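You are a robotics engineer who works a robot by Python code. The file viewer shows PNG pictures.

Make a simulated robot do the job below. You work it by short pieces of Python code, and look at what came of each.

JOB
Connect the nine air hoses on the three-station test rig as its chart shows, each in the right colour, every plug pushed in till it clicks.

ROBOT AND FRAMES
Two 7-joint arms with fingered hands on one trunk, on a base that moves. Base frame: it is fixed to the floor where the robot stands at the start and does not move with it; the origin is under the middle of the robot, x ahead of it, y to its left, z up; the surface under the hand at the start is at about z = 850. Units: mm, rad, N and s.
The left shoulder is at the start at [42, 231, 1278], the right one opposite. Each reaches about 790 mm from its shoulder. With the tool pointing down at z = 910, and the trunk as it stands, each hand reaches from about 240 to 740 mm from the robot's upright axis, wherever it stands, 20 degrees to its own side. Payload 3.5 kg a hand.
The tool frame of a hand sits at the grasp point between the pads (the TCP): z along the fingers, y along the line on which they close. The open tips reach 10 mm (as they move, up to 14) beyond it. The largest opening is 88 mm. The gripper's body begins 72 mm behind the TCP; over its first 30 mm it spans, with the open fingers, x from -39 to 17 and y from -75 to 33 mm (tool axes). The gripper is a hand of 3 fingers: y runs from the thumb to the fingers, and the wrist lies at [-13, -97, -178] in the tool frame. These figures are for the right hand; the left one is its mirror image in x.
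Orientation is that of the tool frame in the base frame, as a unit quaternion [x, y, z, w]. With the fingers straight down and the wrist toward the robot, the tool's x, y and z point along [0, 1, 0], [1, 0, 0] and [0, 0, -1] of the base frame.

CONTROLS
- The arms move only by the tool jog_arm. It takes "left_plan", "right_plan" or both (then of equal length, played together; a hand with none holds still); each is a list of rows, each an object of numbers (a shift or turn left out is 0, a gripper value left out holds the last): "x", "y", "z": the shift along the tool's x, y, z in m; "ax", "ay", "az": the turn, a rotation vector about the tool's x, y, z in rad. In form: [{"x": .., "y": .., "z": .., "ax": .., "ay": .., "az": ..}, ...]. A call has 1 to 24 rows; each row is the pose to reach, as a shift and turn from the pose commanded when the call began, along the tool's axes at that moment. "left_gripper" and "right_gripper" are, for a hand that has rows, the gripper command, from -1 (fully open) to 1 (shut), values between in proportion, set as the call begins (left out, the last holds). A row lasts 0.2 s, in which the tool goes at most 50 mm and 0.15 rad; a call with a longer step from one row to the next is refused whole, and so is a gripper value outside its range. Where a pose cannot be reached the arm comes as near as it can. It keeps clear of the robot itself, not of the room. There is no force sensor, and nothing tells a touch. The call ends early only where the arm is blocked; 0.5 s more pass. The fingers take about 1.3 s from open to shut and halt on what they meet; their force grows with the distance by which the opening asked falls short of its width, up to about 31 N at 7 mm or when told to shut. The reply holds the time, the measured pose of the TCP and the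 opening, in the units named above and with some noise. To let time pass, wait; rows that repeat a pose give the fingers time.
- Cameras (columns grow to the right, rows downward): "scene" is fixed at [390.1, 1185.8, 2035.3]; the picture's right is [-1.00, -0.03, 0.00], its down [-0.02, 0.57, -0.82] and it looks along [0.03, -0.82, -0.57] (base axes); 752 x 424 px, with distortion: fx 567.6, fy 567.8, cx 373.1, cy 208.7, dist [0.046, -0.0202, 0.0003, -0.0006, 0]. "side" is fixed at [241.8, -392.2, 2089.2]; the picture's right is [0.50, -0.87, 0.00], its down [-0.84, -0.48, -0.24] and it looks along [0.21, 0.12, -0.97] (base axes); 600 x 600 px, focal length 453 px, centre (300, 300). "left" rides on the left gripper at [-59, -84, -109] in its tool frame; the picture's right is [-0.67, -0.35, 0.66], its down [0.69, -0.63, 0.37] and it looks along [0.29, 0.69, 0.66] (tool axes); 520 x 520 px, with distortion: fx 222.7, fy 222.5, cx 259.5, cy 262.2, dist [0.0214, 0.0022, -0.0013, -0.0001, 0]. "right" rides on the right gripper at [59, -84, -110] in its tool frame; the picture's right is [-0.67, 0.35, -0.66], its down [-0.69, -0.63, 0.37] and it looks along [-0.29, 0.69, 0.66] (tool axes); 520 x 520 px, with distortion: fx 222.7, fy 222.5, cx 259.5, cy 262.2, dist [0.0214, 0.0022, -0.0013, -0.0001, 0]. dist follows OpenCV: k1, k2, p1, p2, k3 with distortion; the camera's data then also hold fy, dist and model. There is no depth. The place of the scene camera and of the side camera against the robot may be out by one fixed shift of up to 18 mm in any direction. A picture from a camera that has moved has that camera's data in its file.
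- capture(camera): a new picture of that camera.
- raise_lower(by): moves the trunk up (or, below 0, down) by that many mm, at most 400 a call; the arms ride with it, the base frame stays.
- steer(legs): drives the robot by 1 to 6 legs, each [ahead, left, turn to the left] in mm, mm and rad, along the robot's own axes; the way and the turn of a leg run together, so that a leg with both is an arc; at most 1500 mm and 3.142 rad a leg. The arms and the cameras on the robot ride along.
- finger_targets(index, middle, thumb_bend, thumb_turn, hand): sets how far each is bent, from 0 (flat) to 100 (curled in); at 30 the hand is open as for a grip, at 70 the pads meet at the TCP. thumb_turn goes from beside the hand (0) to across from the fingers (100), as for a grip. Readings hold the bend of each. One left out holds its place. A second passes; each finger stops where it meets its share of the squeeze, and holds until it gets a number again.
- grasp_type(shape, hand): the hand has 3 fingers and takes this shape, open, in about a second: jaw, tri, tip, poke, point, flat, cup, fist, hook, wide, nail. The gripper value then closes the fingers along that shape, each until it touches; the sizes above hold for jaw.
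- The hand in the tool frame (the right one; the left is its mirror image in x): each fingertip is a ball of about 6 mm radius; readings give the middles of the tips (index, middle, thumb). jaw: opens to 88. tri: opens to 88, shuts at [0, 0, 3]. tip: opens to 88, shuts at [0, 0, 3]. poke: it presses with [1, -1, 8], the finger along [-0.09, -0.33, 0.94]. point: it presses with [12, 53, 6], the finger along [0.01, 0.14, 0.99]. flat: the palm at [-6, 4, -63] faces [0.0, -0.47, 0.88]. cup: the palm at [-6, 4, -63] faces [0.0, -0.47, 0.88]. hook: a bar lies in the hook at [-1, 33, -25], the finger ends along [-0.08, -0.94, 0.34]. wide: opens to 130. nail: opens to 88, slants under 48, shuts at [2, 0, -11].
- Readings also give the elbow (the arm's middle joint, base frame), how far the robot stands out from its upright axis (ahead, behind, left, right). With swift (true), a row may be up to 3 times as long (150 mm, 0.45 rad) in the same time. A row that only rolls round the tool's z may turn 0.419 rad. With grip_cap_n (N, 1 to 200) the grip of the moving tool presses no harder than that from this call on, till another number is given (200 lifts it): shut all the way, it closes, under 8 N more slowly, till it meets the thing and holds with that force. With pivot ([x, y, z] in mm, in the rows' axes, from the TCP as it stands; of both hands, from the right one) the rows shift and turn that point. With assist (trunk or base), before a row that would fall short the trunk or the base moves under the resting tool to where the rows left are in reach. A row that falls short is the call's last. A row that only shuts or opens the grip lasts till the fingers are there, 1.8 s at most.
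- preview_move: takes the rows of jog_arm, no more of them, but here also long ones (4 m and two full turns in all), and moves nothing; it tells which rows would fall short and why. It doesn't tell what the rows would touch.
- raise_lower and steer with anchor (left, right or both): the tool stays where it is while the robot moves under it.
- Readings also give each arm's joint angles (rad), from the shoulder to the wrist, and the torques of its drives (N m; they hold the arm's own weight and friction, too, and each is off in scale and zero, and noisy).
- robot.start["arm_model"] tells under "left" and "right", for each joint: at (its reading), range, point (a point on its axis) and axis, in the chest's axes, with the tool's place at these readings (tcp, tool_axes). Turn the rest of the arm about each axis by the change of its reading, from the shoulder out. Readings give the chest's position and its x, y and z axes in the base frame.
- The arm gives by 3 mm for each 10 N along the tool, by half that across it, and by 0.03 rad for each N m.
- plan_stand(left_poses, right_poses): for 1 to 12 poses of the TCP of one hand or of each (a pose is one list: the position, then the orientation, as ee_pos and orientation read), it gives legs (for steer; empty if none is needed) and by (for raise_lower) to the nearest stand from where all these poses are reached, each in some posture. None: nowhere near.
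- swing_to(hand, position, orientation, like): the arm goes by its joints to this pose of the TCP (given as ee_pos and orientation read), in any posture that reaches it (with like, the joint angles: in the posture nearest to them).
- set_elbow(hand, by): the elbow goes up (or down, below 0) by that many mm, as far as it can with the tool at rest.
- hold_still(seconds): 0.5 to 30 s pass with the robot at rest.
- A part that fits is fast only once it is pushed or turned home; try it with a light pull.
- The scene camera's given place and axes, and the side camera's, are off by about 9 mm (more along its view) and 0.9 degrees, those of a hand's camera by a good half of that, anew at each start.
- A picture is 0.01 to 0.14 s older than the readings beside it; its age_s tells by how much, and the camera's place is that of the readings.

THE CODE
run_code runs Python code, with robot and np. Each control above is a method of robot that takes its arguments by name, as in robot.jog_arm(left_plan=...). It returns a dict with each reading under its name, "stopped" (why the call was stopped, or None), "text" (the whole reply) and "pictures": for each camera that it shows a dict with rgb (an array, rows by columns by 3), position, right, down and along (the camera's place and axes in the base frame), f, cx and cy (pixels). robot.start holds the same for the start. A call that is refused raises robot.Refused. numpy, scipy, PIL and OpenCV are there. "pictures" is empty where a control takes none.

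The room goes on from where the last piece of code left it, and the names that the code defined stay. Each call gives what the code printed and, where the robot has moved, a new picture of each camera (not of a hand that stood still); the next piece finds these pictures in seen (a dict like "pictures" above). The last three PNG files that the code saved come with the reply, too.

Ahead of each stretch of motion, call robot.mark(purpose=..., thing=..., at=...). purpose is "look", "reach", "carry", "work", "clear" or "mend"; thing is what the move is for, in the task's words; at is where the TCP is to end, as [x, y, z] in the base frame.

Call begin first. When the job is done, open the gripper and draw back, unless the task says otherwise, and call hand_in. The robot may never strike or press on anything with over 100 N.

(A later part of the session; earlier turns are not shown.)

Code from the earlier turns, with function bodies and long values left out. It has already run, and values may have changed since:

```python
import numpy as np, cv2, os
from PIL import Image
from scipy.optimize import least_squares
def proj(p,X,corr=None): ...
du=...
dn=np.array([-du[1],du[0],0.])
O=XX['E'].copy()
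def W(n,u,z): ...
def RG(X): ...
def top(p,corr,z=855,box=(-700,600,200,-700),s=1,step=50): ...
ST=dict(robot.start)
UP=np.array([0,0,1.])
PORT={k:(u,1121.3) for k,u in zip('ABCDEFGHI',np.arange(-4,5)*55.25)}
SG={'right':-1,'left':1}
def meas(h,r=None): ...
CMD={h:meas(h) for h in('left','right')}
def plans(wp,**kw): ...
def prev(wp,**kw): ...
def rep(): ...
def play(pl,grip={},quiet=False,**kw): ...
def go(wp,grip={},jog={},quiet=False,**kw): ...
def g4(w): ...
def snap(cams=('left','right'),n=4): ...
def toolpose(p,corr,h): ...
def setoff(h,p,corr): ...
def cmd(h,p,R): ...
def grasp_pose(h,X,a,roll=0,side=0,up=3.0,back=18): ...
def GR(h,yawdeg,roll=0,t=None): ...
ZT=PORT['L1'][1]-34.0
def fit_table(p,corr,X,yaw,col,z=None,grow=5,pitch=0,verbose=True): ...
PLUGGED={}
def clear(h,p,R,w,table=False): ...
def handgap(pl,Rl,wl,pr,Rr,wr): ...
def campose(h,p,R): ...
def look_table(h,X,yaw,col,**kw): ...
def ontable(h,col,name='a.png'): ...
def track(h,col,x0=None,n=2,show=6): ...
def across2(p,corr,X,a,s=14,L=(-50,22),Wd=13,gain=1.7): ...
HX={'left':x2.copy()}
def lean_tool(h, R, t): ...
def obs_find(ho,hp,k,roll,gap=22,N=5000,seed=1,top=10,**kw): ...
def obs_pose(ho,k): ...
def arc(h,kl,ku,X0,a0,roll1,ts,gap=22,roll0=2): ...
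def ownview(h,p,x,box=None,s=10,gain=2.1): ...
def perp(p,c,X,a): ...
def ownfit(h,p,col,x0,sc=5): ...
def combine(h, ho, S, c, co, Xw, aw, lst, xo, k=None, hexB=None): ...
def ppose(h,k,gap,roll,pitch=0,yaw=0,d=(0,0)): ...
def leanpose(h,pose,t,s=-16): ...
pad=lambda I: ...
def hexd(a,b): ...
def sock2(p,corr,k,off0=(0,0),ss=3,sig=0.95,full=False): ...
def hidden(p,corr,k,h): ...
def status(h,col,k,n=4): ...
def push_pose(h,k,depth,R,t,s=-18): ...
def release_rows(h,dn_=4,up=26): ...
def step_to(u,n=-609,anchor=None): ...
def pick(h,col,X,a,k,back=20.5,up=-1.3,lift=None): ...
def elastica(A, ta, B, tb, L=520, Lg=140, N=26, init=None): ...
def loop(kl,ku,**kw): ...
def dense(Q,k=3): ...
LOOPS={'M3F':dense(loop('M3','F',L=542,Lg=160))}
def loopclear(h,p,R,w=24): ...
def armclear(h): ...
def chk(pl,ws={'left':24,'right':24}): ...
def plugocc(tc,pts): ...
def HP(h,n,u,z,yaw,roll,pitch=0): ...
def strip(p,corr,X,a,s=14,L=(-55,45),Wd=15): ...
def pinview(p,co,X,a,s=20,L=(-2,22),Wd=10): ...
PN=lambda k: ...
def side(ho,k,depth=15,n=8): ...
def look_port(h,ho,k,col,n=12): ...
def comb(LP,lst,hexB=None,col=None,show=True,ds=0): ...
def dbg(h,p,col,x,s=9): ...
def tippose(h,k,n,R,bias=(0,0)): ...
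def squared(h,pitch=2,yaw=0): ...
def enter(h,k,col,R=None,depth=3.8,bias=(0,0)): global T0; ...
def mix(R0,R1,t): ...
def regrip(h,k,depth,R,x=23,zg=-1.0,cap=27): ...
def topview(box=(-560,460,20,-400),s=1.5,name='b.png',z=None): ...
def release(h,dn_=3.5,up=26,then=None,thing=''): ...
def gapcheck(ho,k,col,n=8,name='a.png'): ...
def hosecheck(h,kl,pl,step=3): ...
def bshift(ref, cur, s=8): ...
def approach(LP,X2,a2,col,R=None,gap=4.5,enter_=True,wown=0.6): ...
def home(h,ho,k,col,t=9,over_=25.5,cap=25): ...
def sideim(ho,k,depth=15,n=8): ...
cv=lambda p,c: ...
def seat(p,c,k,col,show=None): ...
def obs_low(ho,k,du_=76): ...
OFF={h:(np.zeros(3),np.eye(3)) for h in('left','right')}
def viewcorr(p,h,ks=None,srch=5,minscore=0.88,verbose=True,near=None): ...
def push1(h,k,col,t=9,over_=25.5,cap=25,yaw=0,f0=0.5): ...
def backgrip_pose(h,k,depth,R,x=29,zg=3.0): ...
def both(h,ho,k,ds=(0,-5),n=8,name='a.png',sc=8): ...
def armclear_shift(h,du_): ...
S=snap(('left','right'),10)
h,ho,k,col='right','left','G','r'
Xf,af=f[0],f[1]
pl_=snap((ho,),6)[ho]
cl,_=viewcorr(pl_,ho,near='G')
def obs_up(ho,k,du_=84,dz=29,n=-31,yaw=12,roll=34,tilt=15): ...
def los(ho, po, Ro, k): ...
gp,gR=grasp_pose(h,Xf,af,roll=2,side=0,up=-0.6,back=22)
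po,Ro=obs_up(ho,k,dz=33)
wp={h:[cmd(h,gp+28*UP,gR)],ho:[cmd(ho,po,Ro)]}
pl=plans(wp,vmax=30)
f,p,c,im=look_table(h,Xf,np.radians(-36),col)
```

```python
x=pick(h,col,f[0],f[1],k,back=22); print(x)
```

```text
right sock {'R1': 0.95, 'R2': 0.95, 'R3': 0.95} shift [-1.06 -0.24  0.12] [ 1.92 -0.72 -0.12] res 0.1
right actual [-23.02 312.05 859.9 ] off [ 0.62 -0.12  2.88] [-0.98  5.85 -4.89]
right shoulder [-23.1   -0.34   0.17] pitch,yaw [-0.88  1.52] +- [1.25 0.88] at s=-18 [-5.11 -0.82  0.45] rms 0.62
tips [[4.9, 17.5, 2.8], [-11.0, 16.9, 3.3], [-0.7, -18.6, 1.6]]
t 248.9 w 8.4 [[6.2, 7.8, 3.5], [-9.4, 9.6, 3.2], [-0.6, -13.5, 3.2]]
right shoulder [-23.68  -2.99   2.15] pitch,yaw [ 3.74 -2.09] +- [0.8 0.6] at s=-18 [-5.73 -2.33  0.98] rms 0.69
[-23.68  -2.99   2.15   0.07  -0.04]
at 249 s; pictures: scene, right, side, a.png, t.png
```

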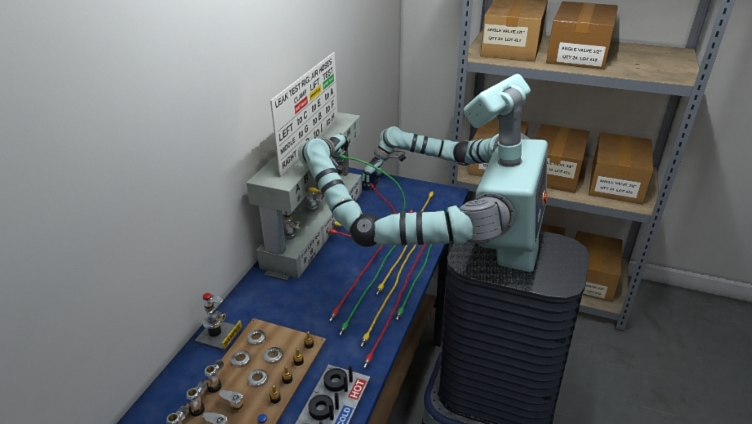

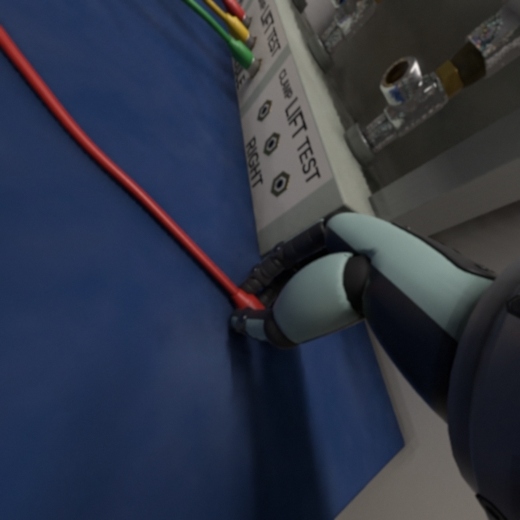

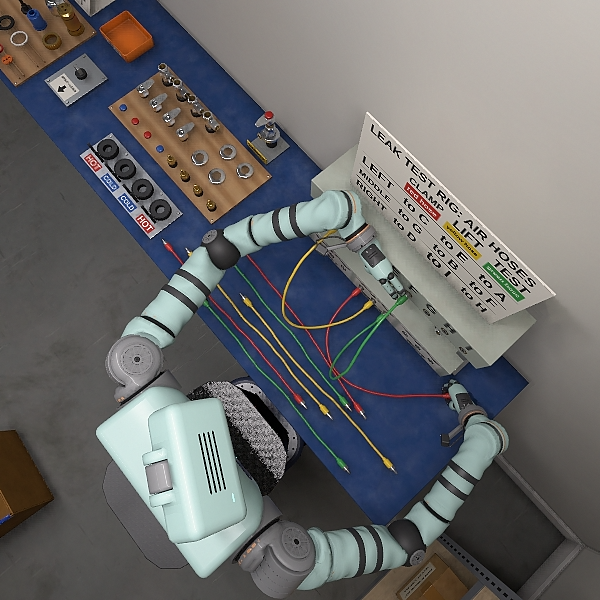

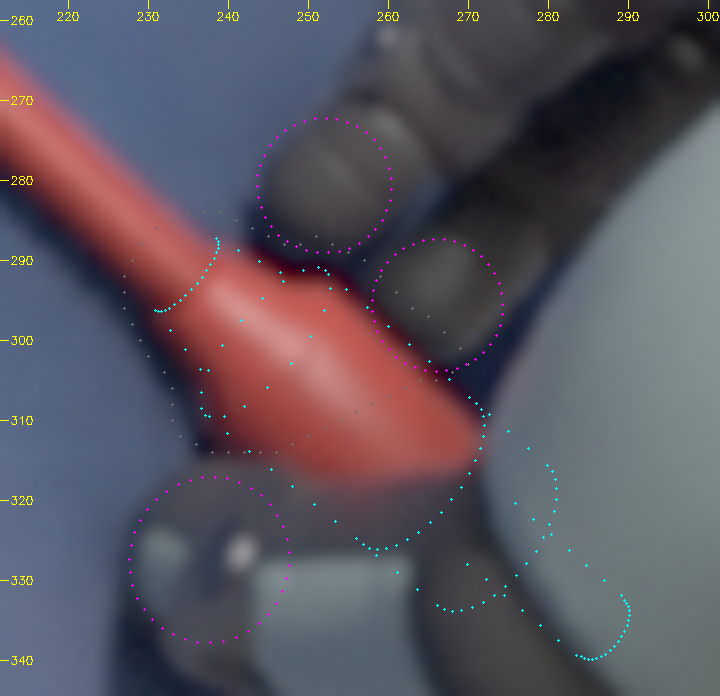

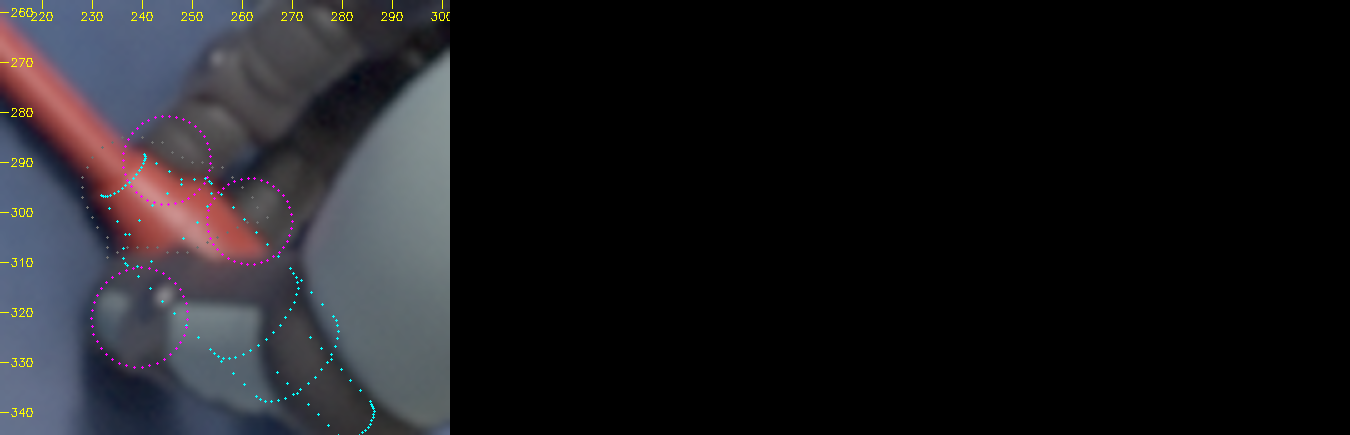

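```python
HX[h]=np.array([-23.6,-2.8,1.5,0.02,-0.05]); OFF[h]=(np.array(O*0+0.5*dn+1.0*du+1.2*UP),np.eye(3))
W_=[HP(h,-22,315,888,-34,2,2),HP(h,-60,265,985,-26,0,11),HP(h,-68,180,1085,-13,-4,12),HP(h,-48,122,1119,-3,-6,5),ppose(h,k,15,-6,3)]
wp={h:[cmd(h,*w) for w in W_]}; pl=plans(wp,vmax=22,wmax=0.07); chk(pl,{'left':24,'right':9}); hosecheck(h,'M1',pl); prev(wp,vmax=22,wmax=0.07)
print(clear(h,*ppose(h,k,-15,-6,3),9)[:3])
```

```text
right least clearance ((19.0, 'base', 'f'), 1) of 19
hand gap 24.2
right loops ((25, 'M3F', 'f'), 18)
[-11 324 864] apex -214 Rend 354 M3F:37@0.3 M2B:12@0.2
[-37 299 919] apex -231 Rend 231 M3F:46@0.3 M2B:15@0.2
[-58 270 974] apex -241 Rend 189 M3F:51@0.3 M2B:18@0.2
[ -67  233 1026] apex -246 Rend 162 M3F:48@0.3 M2B:21@0.2
[ -69  189 1075] apex -250 Rend 154 M3F:35@0.3 M2B:19@0.2
[ -59  137 1111] apex -251 Rend 145 M3F:16@0.4 M2B:12@0.2
[ -30  109 1120] apex -239 Rend 141 M3F:-3@0.4 M2B:6@0.2
[ -30  109 1120] apex -239 Rend 141 M3F:-3@0.4 M2B:6@0.2
19 every row is in reach
right fingertips at the last pose, as now bent (base frame): [[503.0, -506.0, 1117.0], [518.0, -510.0, 1118.0], [503.0, -528.0, 1119.0]]
[(7.1, 'beam', 'f'), (20.1, 'plugF', 'f'), (33.3, 'chart', 'w')]
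at 249 s; pictures: scene, side
```

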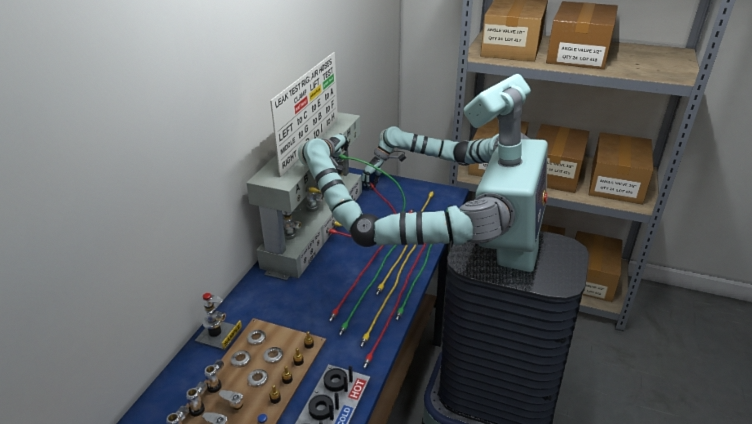

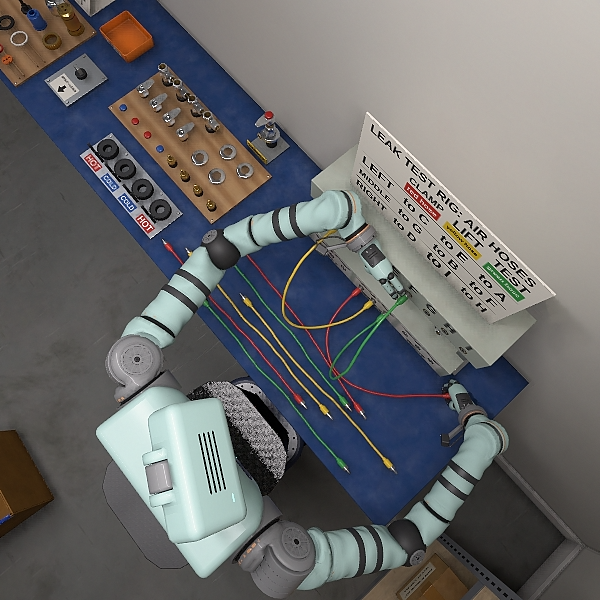

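```python
robot.mark(purpose='carry',thing='red hose plug to port G',at=[float(v) for v in W_[-1][0]])
play(pl); x,p=track(h,col,HX[h]); 
HX[h]=np.r_[x[0],HX[h][1:]] if False else HX[h]
LP=look_port(h,ho,k,col)
```

```text
left nuz [ -31.8   22.8 1154.4] err [ 0.1 -2.4 -0.5] rot(mrad) [-3.  1. -3.] w 24.0 q [1.389, 0.637, -0.534, 1.236, 2.45, -1.4, -0.649] elbow [-246. -299. 1118.]
right nuz [ -51.8  105.8 1120.8] err [ 2.4 -1.5  0.7] rot(mrad) [1. 0. 5.] w 7.0 q [1.569, 0.668, -0.661, 1.239, 2.367, -2.053, -0.037] elbow [-246.  342. 1169.]
clock 253.2 chest [-591.4   26.9 1149.7]
t 253.2 w 7.0 [[5.2, 9.3, 3.0], [-9.5, 9.0, 3.9], [1.0, -12.0, 3.7]]
right shoulder [-24.84  -2.14   1.86] pitch,yaw [-0.28 -3.93] +- [0.93 0.56] at s=-18 [-6.88 -0.9   1.95] rms 0.83
right sock {'G': 0.96, 'H': 0.97, 'R1': 0.99, 'R2': 0.92, 'R3': 0.98} shift [-0.01 -0.77 -0.25] [-0.38  1.34  1.14] res 0.4
left sock {'E': 0.96, 'R1': 0.98, 'R3': 0.96} shift [ 0.69 -1.32  1.12] [-0.54  1.19  0.38] res 0.8
right actual [ -51.94  105.61 1120.17] off [ 2.29 -1.68  0.11] [0.45 2.44 0.68]
tip [ -13.21  107.3  1121.44] port [ 110.  1122.4] axis [-0.   3.1]
right shoulder [-24.54  -2.74   1.95] pitch,yaw [ 2.47 -3.07] +- [0.51 0.17] at s=-18 [-6.58 -1.77  1.18] rms 0.84
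own-perp change at tip 0.42 e [ 0.03  0.86 -0.52] cross e [-0.05  0.29  0.96]
at 253 s; pictures: scene, right, side, t.png, a.png
```

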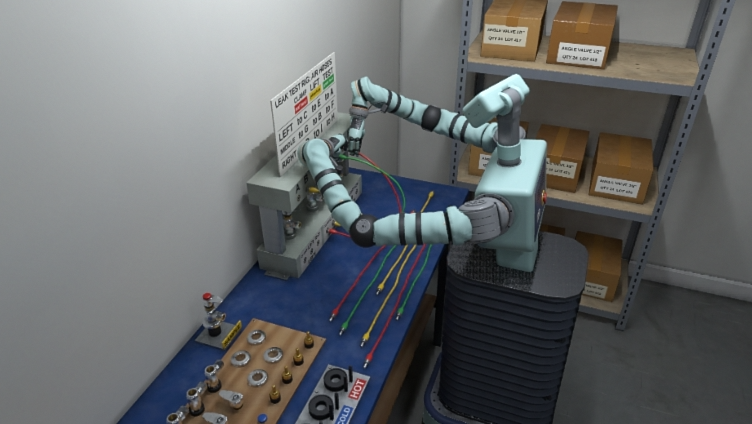

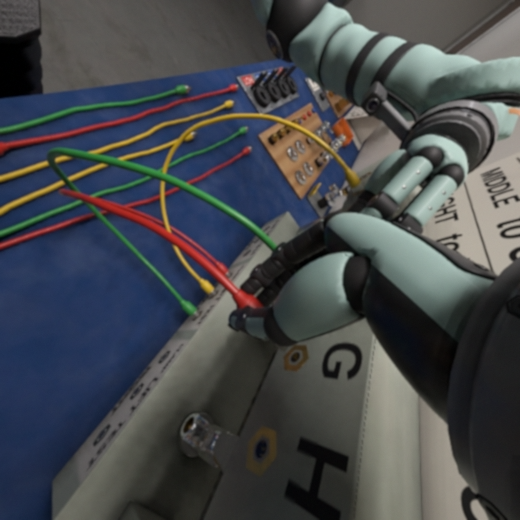

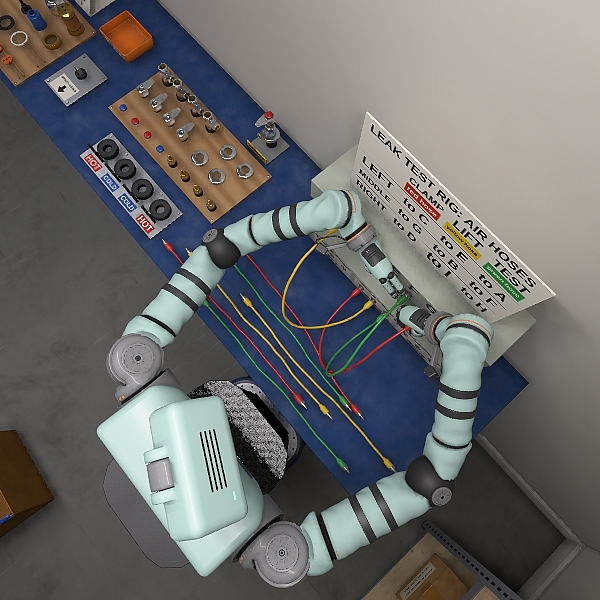

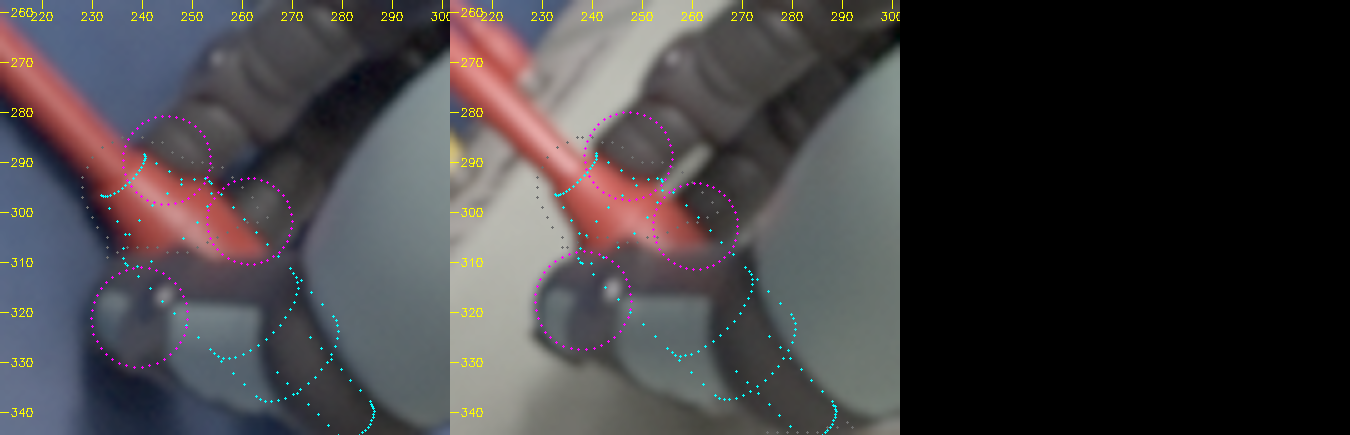

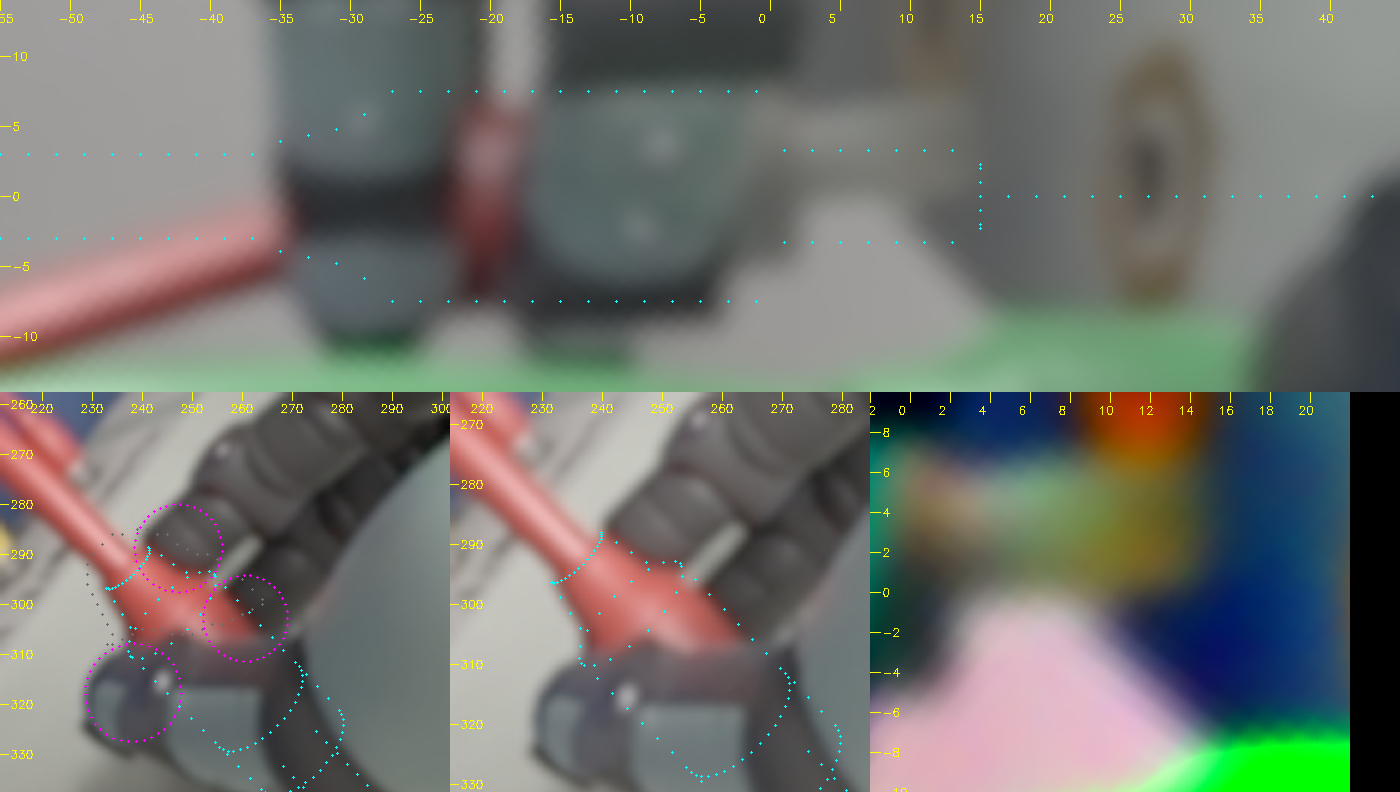

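```python
X2,a2=comb(LP,[(-36,-3.0),(-20,-0.2),(8,3.2),(12,3.4)],hexB=1.5,col=col,show=True)
```

```text
socket predicted 1.03 seen 1.5
own offs [[-29.02, -0.33], [-9.18, 0.01], [10.58, 0.34]] HX [-23.57  -3.93   0.27] [-4.7 -8.4] tip [ -13.52  109.59 1124.43] axis [4.9 9.4]
right shoulder [-25.09  -4.     0.22] pitch,yaw [-5.11 -8.48] +- [0.57 0.17] at s=-18 [-7.35 -1.35  1.8 ] rms 0.73
socket predicted 1.03 seen 1.5
own offs [[-29.08, -0.29], [-8.24, -0.03], [13.5, 0.25]] HX [-23.57  -3.85   0.24] [-4.8 -8.2] tip [ -13.52  109.44 1124.48] axis [4.7 9.5]
at 253 s; pictures: a.png
```

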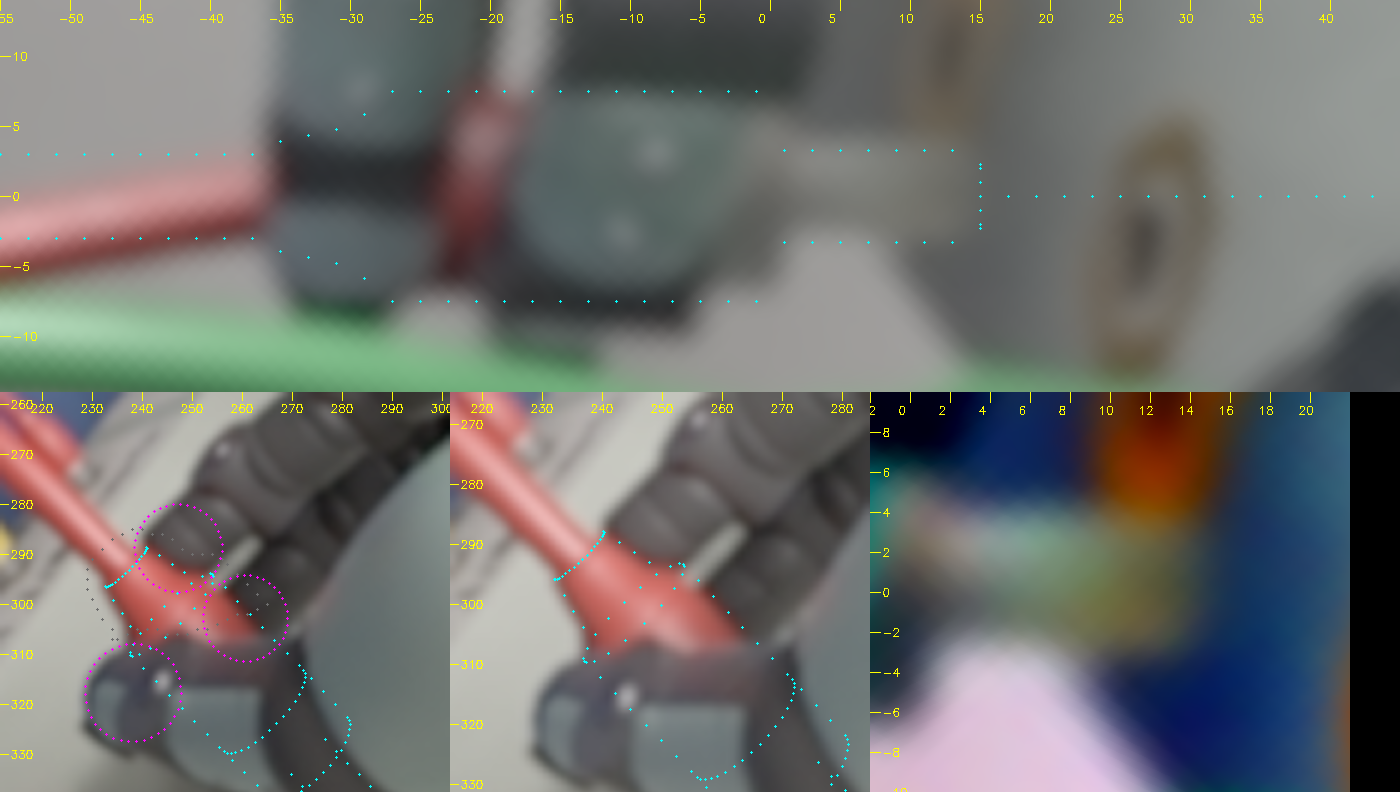

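```python
R=squared(h,4,-1.5)
for d in(-4.5,4,10): print(d,clear(h,*tippose(h,k,d,R),9)[:3],handgap(*CMD['left'],24,*tippose(h,k,d,R),9))
bias=approach(LP,X2,a2,col,R=R)
```

```text
-4.5 [(19.5, 'plugF', 'f'), (22.7, 'beam', 'p'), (31.5, 'chart', 'w')] 22.89745748678049
4 [(15.2, 'beam', 'p'), (19.5, 'plugF', 'f'), (23.0, 'chart', 'w')] 22.46036564124396
10 [(9.7, 'beam', 'f'), (17.0, 'chart', 'w'), (19.5, 'plugF', 'f')] 23.15030906489843
right actual [ -45.37  108.9  1122.59] off [ 0.98 -1.07  0.86] [-0.3   0.86 -5.57]
right shoulder [-24.69  -3.95  -0.16] pitch,yaw [-7.17 -8.45] +- [0.79 0.17] at s=-18 [-7.02 -1.31  2.07] rms 0.78
cross shift -0.50 along -0.12 match 0.79; own -0.54; tip [  -5.78  110.26 1122.79] port [ 110.  1122.4]
right shoulder [-18.12  -3.97 -11.22] pitch,yaw [-49.78  -8.24] +- [0.57 0.17] at s=-18 [-6.62 -1.39  2.38] rms 0.82
hand pushes (n,u,z) [ 0.54 -0.28 -0.13] res [ 0.18  0.03 -0.13  0.35 -0.04 -0.    0.04]
TCP [ -36.7  109.2 1121.3] lag [-1.   0.6 -1. ] depth 6.0 tip [ 110.2 1143.5] w 5.1 [[5.1, 7.5, 4.5], [-10.0, 8.9, 4.0], [1.0, -12.0, 3.7]]
at 258 s; pictures: scene, right, side, b.png, t.png, a.png
```

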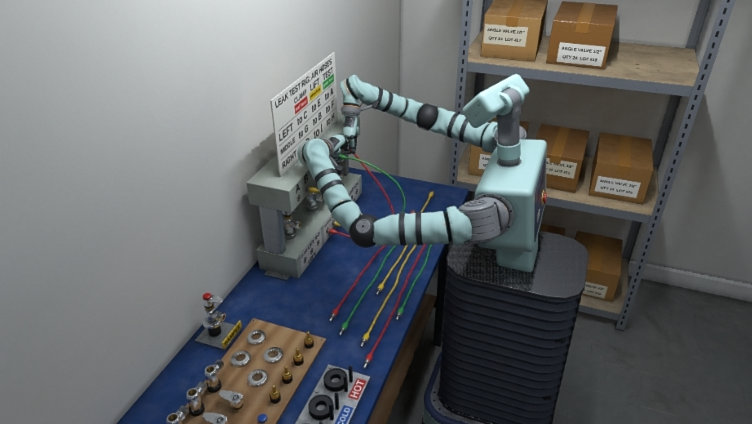

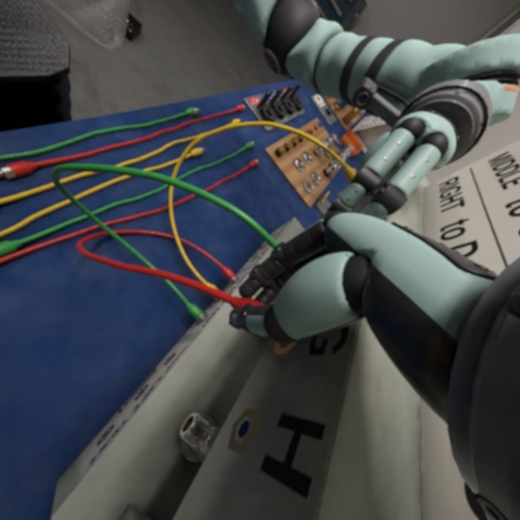

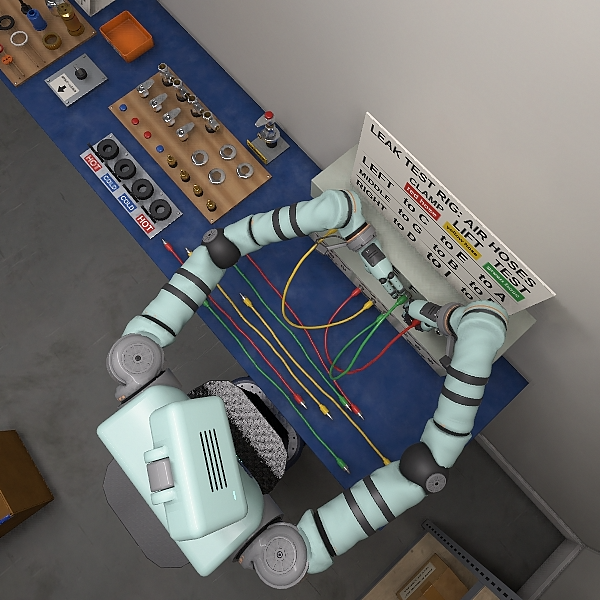

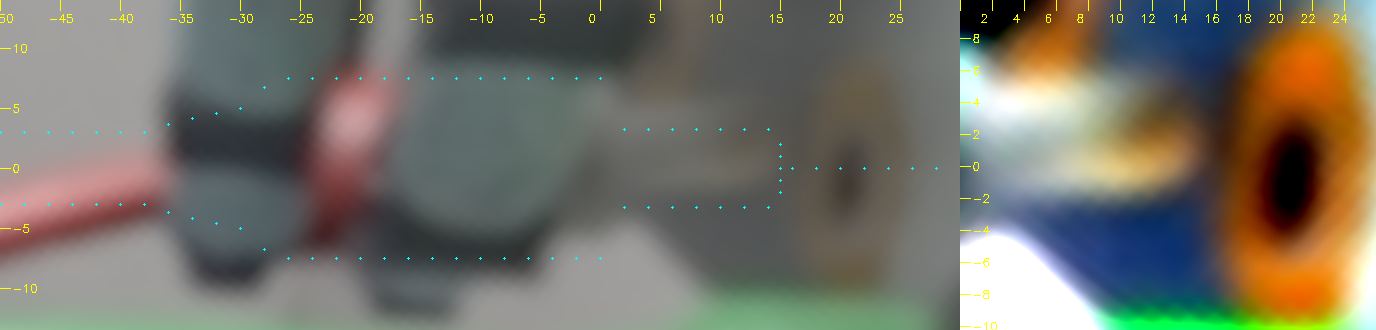

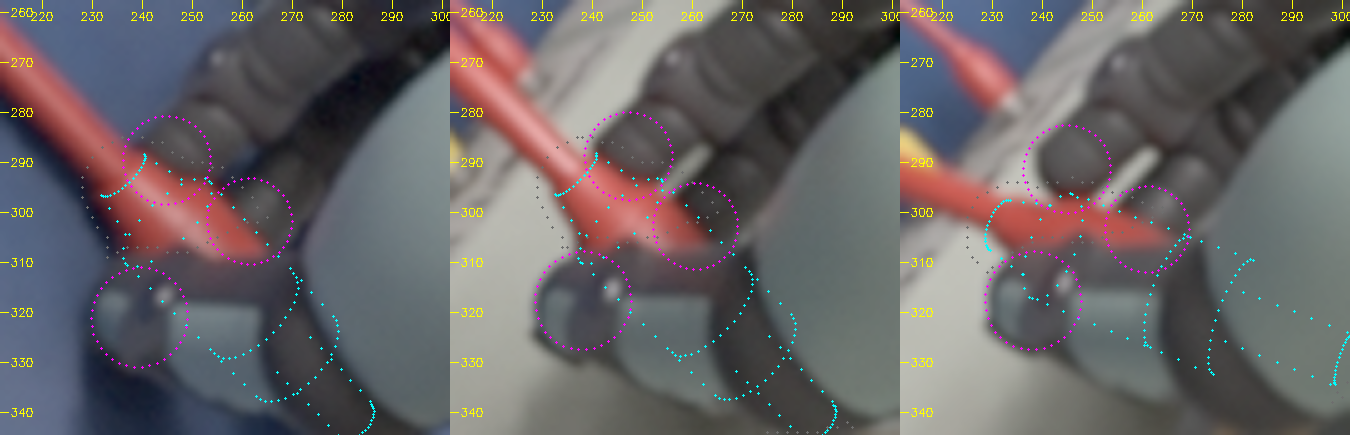

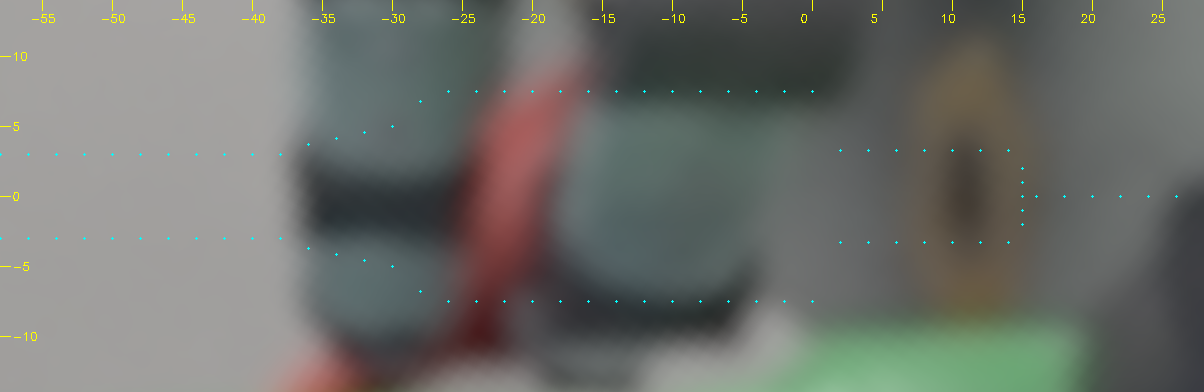

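```python
HX[h]=np.array([-23.6,-2.8,1.5,0.02,-0.05])
W_=[HP(h,-48,122,1117,-3,-6,2),HP(h,-68,180,1080,-13,-4,0),HP(h,-62,262,985,-26,0,0),HP(h,-32,305,900,-35,2,0)]
wp={h:[cmd(h,*w) for w in W_]}; pl=plans(wp,vmax=22,wmax=0.07); chk(pl,{'left':24,'right':9})
robot.mark(purpose='mend',thing='red hose plug, tipped in the grip: set it on the table',at=[float(v) for v in HP(h,-28,308,860,-35,2,0)[0]])
play(pl); x,p=track(h,col,np.array([-20,-3.5,-6,-0.5,-0.12]))
```

```text
right least clearance ((22.4, 'plugF', 'f'), 0) of 17
hand gap 26.7
right loops ((29, 'M3F', 'f'), 0)
left nuz [ -32.2   24.  1154.1] err [-0.4 -1.2 -0.8] rot(mrad) [ 1.  0. -7.] w 24.0 q [1.386, 0.634, -0.534, 1.23, 2.45, -1.401, -0.654] elbow [-247. -295. 1119.]
right nuz [-50.8 291.7 900.3] err [0.7 0.5 0.1] rot(mrad) [-7.  2. -0.] w 6.8 q [0.768, 0.906, -0.358, 1.525, 1.847, -1.503, -0.183] elbow [-369.  470. 1018.]
clock 262.8 chest [-593.4   26.9 1151.8]
t 262.8 w 6.8 [[4.9, 6.9, 2.6], [-9.7, 9.2, 4.2], [1.5, -10.8, 2.8]]
right shoulder [-23.18  -1.62  -8.94] pitch,yaw [-32.12  -0.61] +- [1.48 0.79] at s=-18 [-7.94 -1.43  0.63] rms 0.52
at 263 s; pictures: scene, right, side, t.png
```

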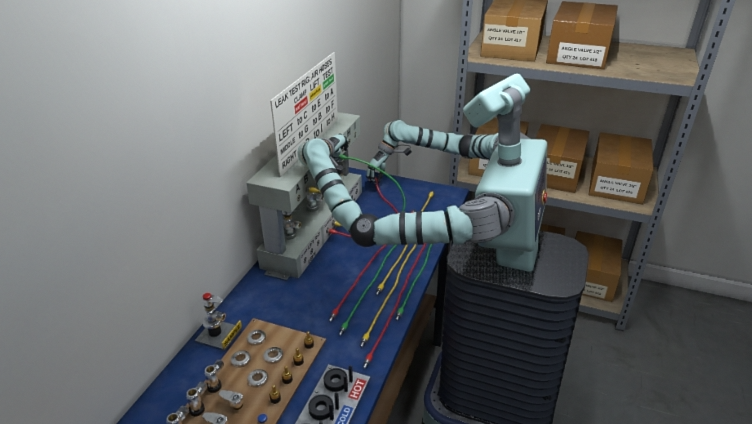

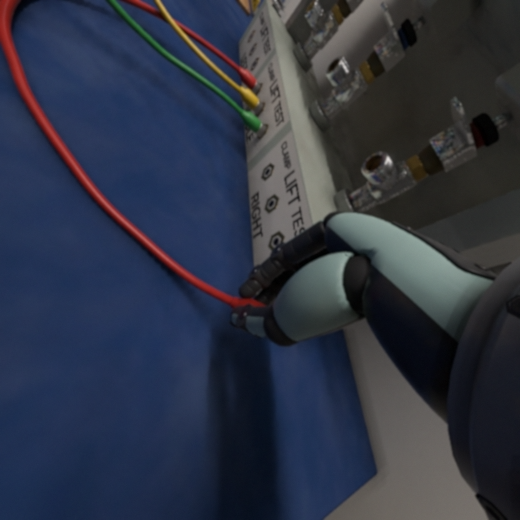

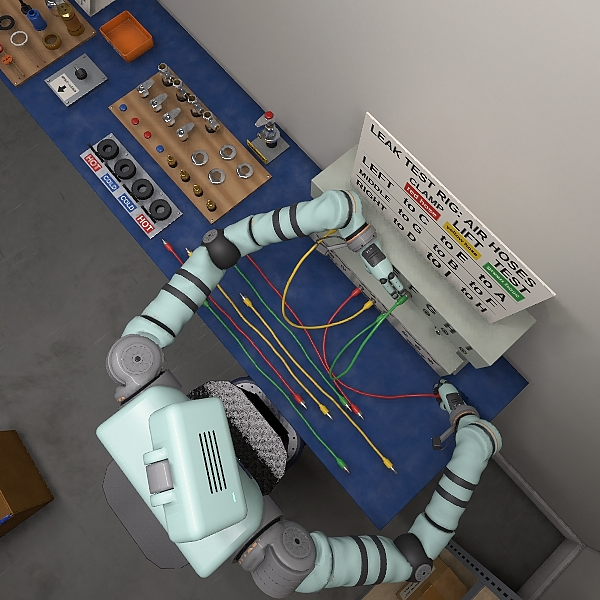

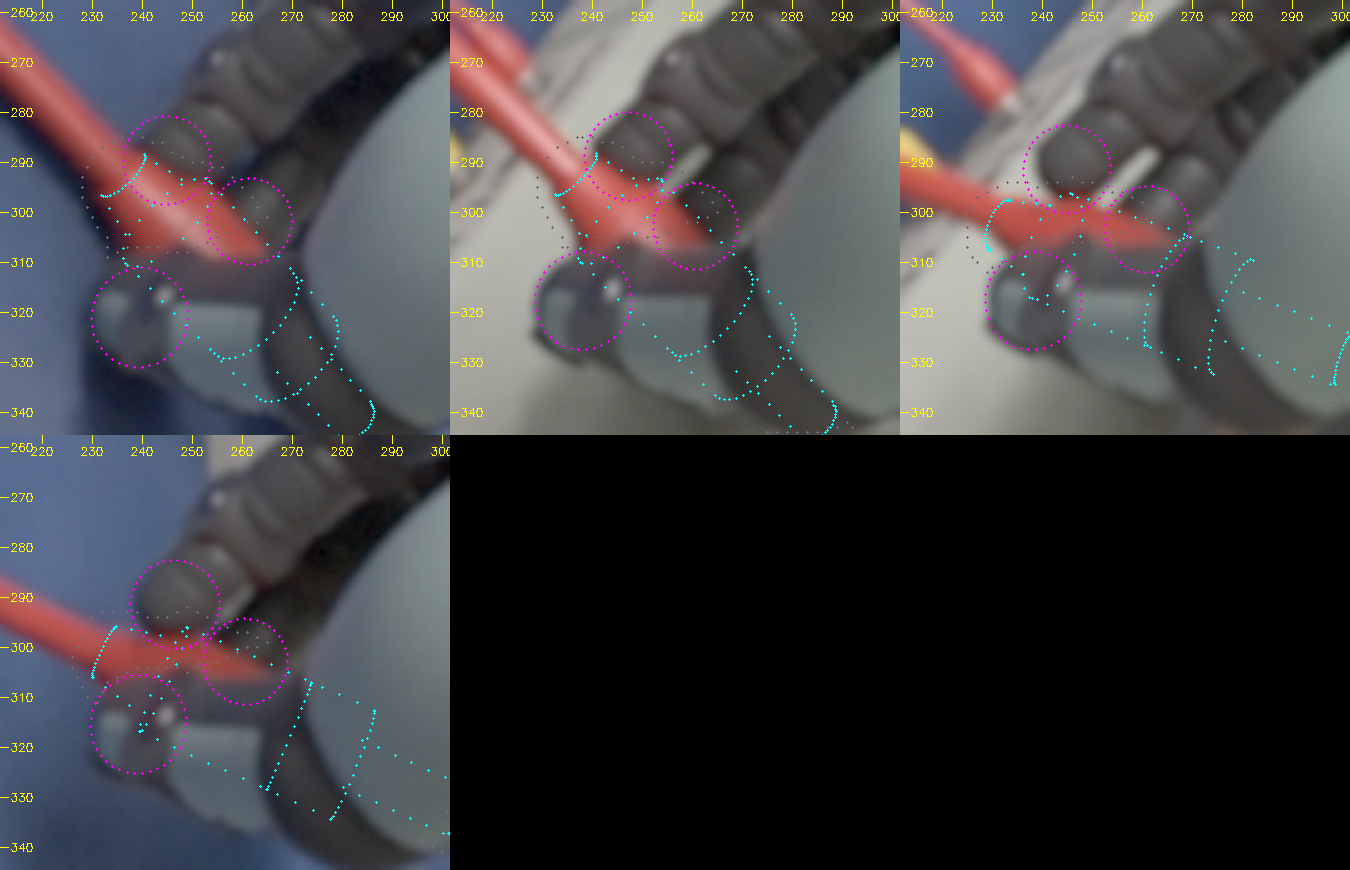

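```python
w=cmd(h,*HP(h,-24,311,865,-36,2,0)); print(clear(h,*HP(h,-24,311,865,-36,2,0),22,True)[:3])
go({h:[w]},vmax=14,quiet=True)
play({h:[w]},{h:g4(21.5)},quiet=True); rep()
x,p=ontable(h,col,'a.png'); print(ST['right_fingertips'])
```

```text
[(4.6, 'table', 't'), (13.8, 'base', 'f'), (62.4, 'colR', 'p')]
left nuz [ -30.8   25.1 1154.7] err [ 1.1 -0.1 -0.2] rot(mrad) [-1.  2. -4.] w 24.0 q [1.389, 0.635, -0.534, 1.232, 2.45, -1.401, -0.651] elbow [-243. -297. 1118.]
right nuz [-43.1 298.  867.3] err [0.1 1.2 2.1] rot(mrad) [2. 2. 2.] w 23.7 q [0.73, 0.843, -0.333, 1.45, 1.784, -1.463, -0.271] elbow [-372.  459.  998.]
clock 265.4 chest [-591.    26.8 1150.5]
right sock {'L1': 0.99, 'L2': 0.99, 'R1': 0.96, 'R2': 0.96, 'R3': 0.97} shift [-0.12 -0.15 -0.54] [-0.17 -0.88 -0.63] res 0.8
right actual [-43.1  296.98 866.03] off [0.15 0.13 0.81] [-0.67  4.72  1.2 ]
right shoulder [-9.56  1.35  6.6 ] pitch,yaw [3.69 7.5 ] +- [1.08 0.72] at s=-18 [ 8.25 -1.    5.45] rms 1.24
[[5.2, 16.1, 2.5], [-8.8, 16.2, 3.3], [0.1, -17.3, 2.0]]
at 265 s; pictures: scene, right, side, a.png
```

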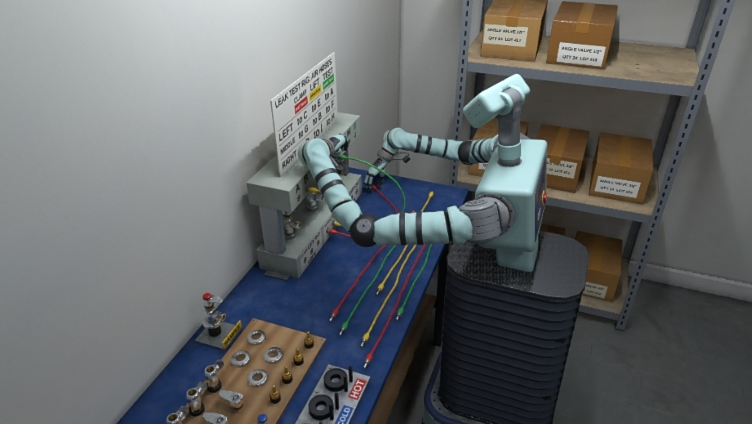

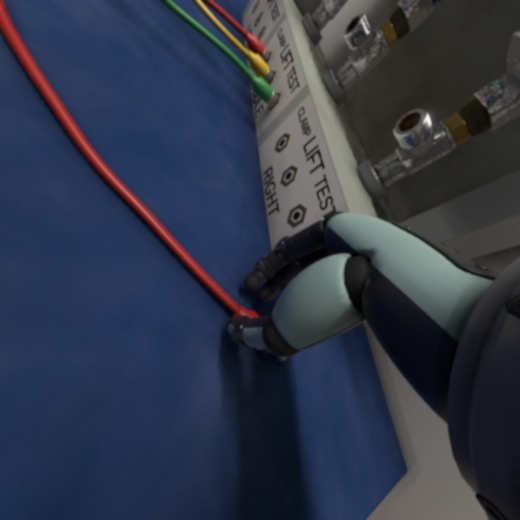

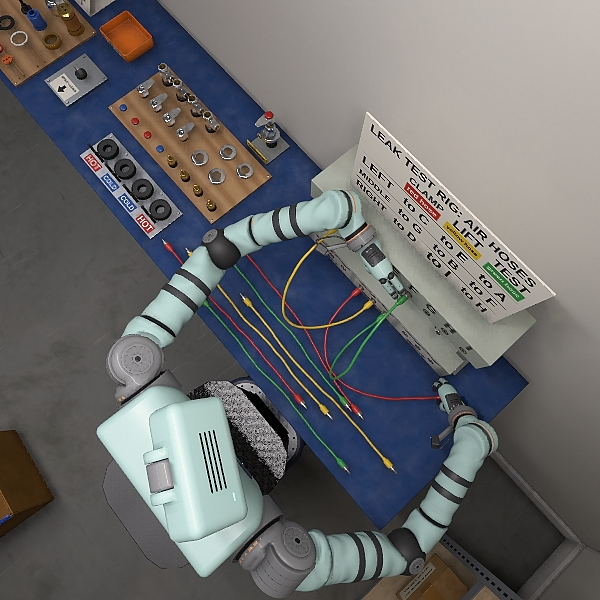

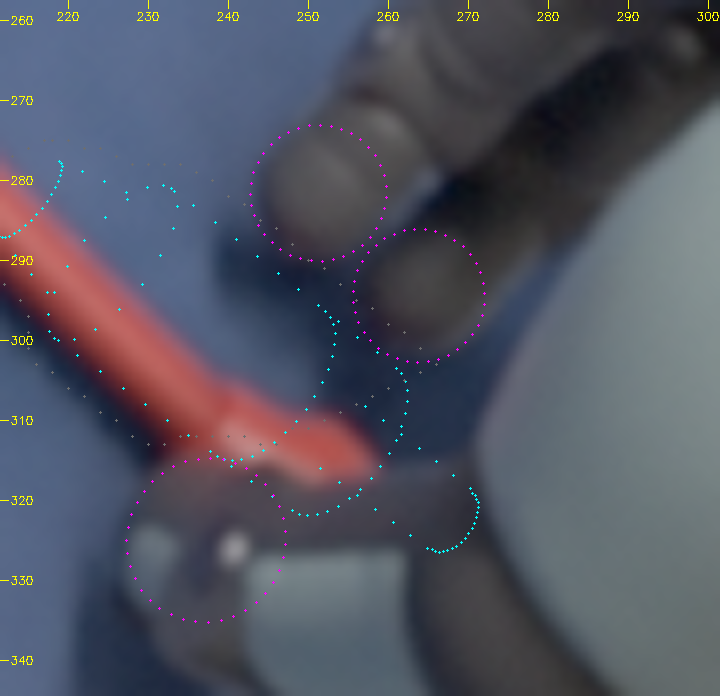

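```python
p=snap((h,),6)[h]; c,_=viewcorr(p,h); setoff(h,p,c)
def backproj(p,c,uv,z):
    s=least_squares(lambda x:proj(p,W(x[0],x[1],z)[None],c)[0]-uv,RG(meas(p['cam'])[0])[:2]); return W(*s.x,z)
A_=backproj(p,c,np.array([236,311.]),ZT+6); B_=backproj(p,c,np.array([211,285.]),ZT+3.5); a_=(A_-B_); a_[2]=0; a_/=np.linalg.norm(a_); yaw_=np.arctan2(-a_@du,a_@dn); print(RG(A_),RG(B_),np.degrees(yaw_))
f=fit_table(p,c,A_+36*a_,yaw_,col); n_,u_,_=RG(f[0]); Image.fromarray(np.hstack([f[2],top(p,c,ZT+5,(u_-90,u_+50,n_+36,n_-76),5,10)[:560]])).save('a.png')
pa,Ra=toolpose(p,c,h); print('in tool',Ra.T@(f[0]-pa),Ra.T@f[1])
```

```text
right sock {'L1': 0.99, 'L2': 0.98, 'R1': 0.96, 'R2': 0.96, 'R3': 0.97} shift [-0.13 -0.15 -0.53] [-0.22 -0.87 -0.63] res 0.8
right actual [-43.12 296.99 866.04] off [0.13 0.14 0.82] [-0.71  4.72  1.16]
[-49.02 301.31 858.32] [-66.42 285.68 855.82] -41.932135774890845
plug [-20.11 321.33] yaw deg -34.9 rms 0.82
in tool [-32.37  -8.26   6.74] [-1.   -0.04  0.02]
at 265 s; pictures: a.png
```

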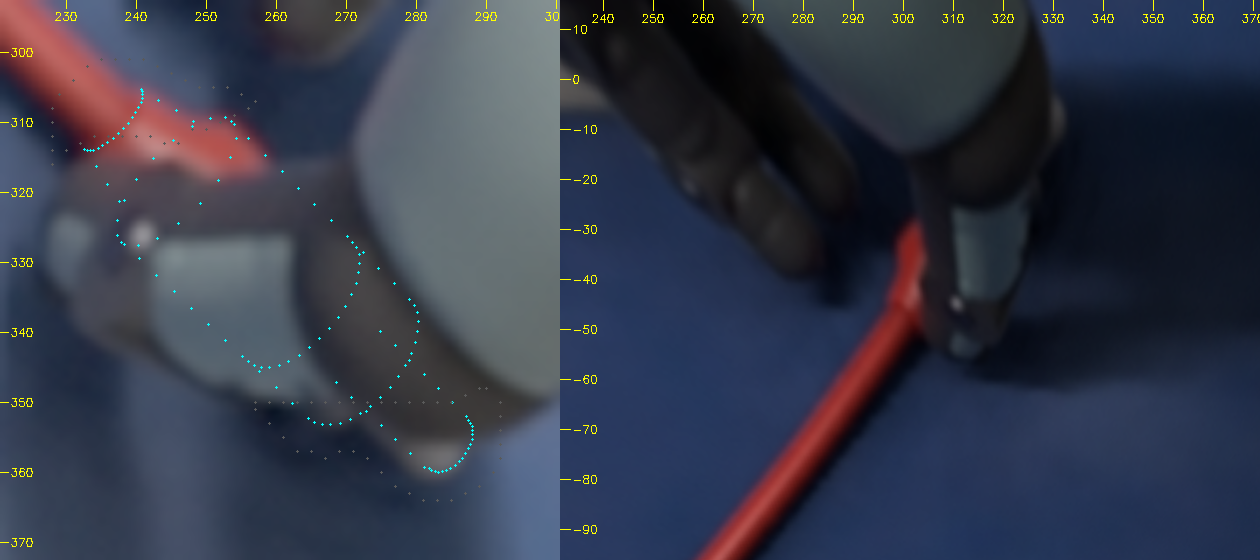

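```python
gp,gR=grasp_pose(h,f[0],f[1],roll=2,side=0,up=-1.0,back=18.5); print(clear(h,gp,gR,22,True)[:3])
cp,cR=CMD[h]; q=cmd(h,gp,gR)
robot.mark(purpose='mend',thing='red hose plug: grip it anew',at=[float(v) for v in gp])
mid=(q[0]+6*UP+0*du,q[1])
go({h:[mid,q]},vmax=8,wmax=0.05,quiet=True)
x,p=ontable(h,col,'a.png'); print(ST['right_fingertips'])
```

```text
[(-2.7, 'table', 't'), (20.8, 'base', 'f'), (60.3, 'colR', 'p')]
right sock {'R1': 0.96, 'R2': 0.97, 'R3': 0.97} shift [ 0.4  -0.2  -0.33] [-0.42  0.68  1.63] res 0.4
right actual [-35.86 310.69 860.2 ] off [-0.46  0.11  2.2 ] [-3.01  2.84 -1.13]
right shoulder [-18.68   1.82   1.24] pitch,yaw [1.99 3.6 ] +- [1.21 0.91] at s=-18 [-0.73  0.69  0.61] rms 0.59
[[5.2, 16.1, 2.5], [-8.8, 16.2, 3.3], [0.1, -17.3, 2.0]]
at 267 s; pictures: scene, right, side, a.png
```

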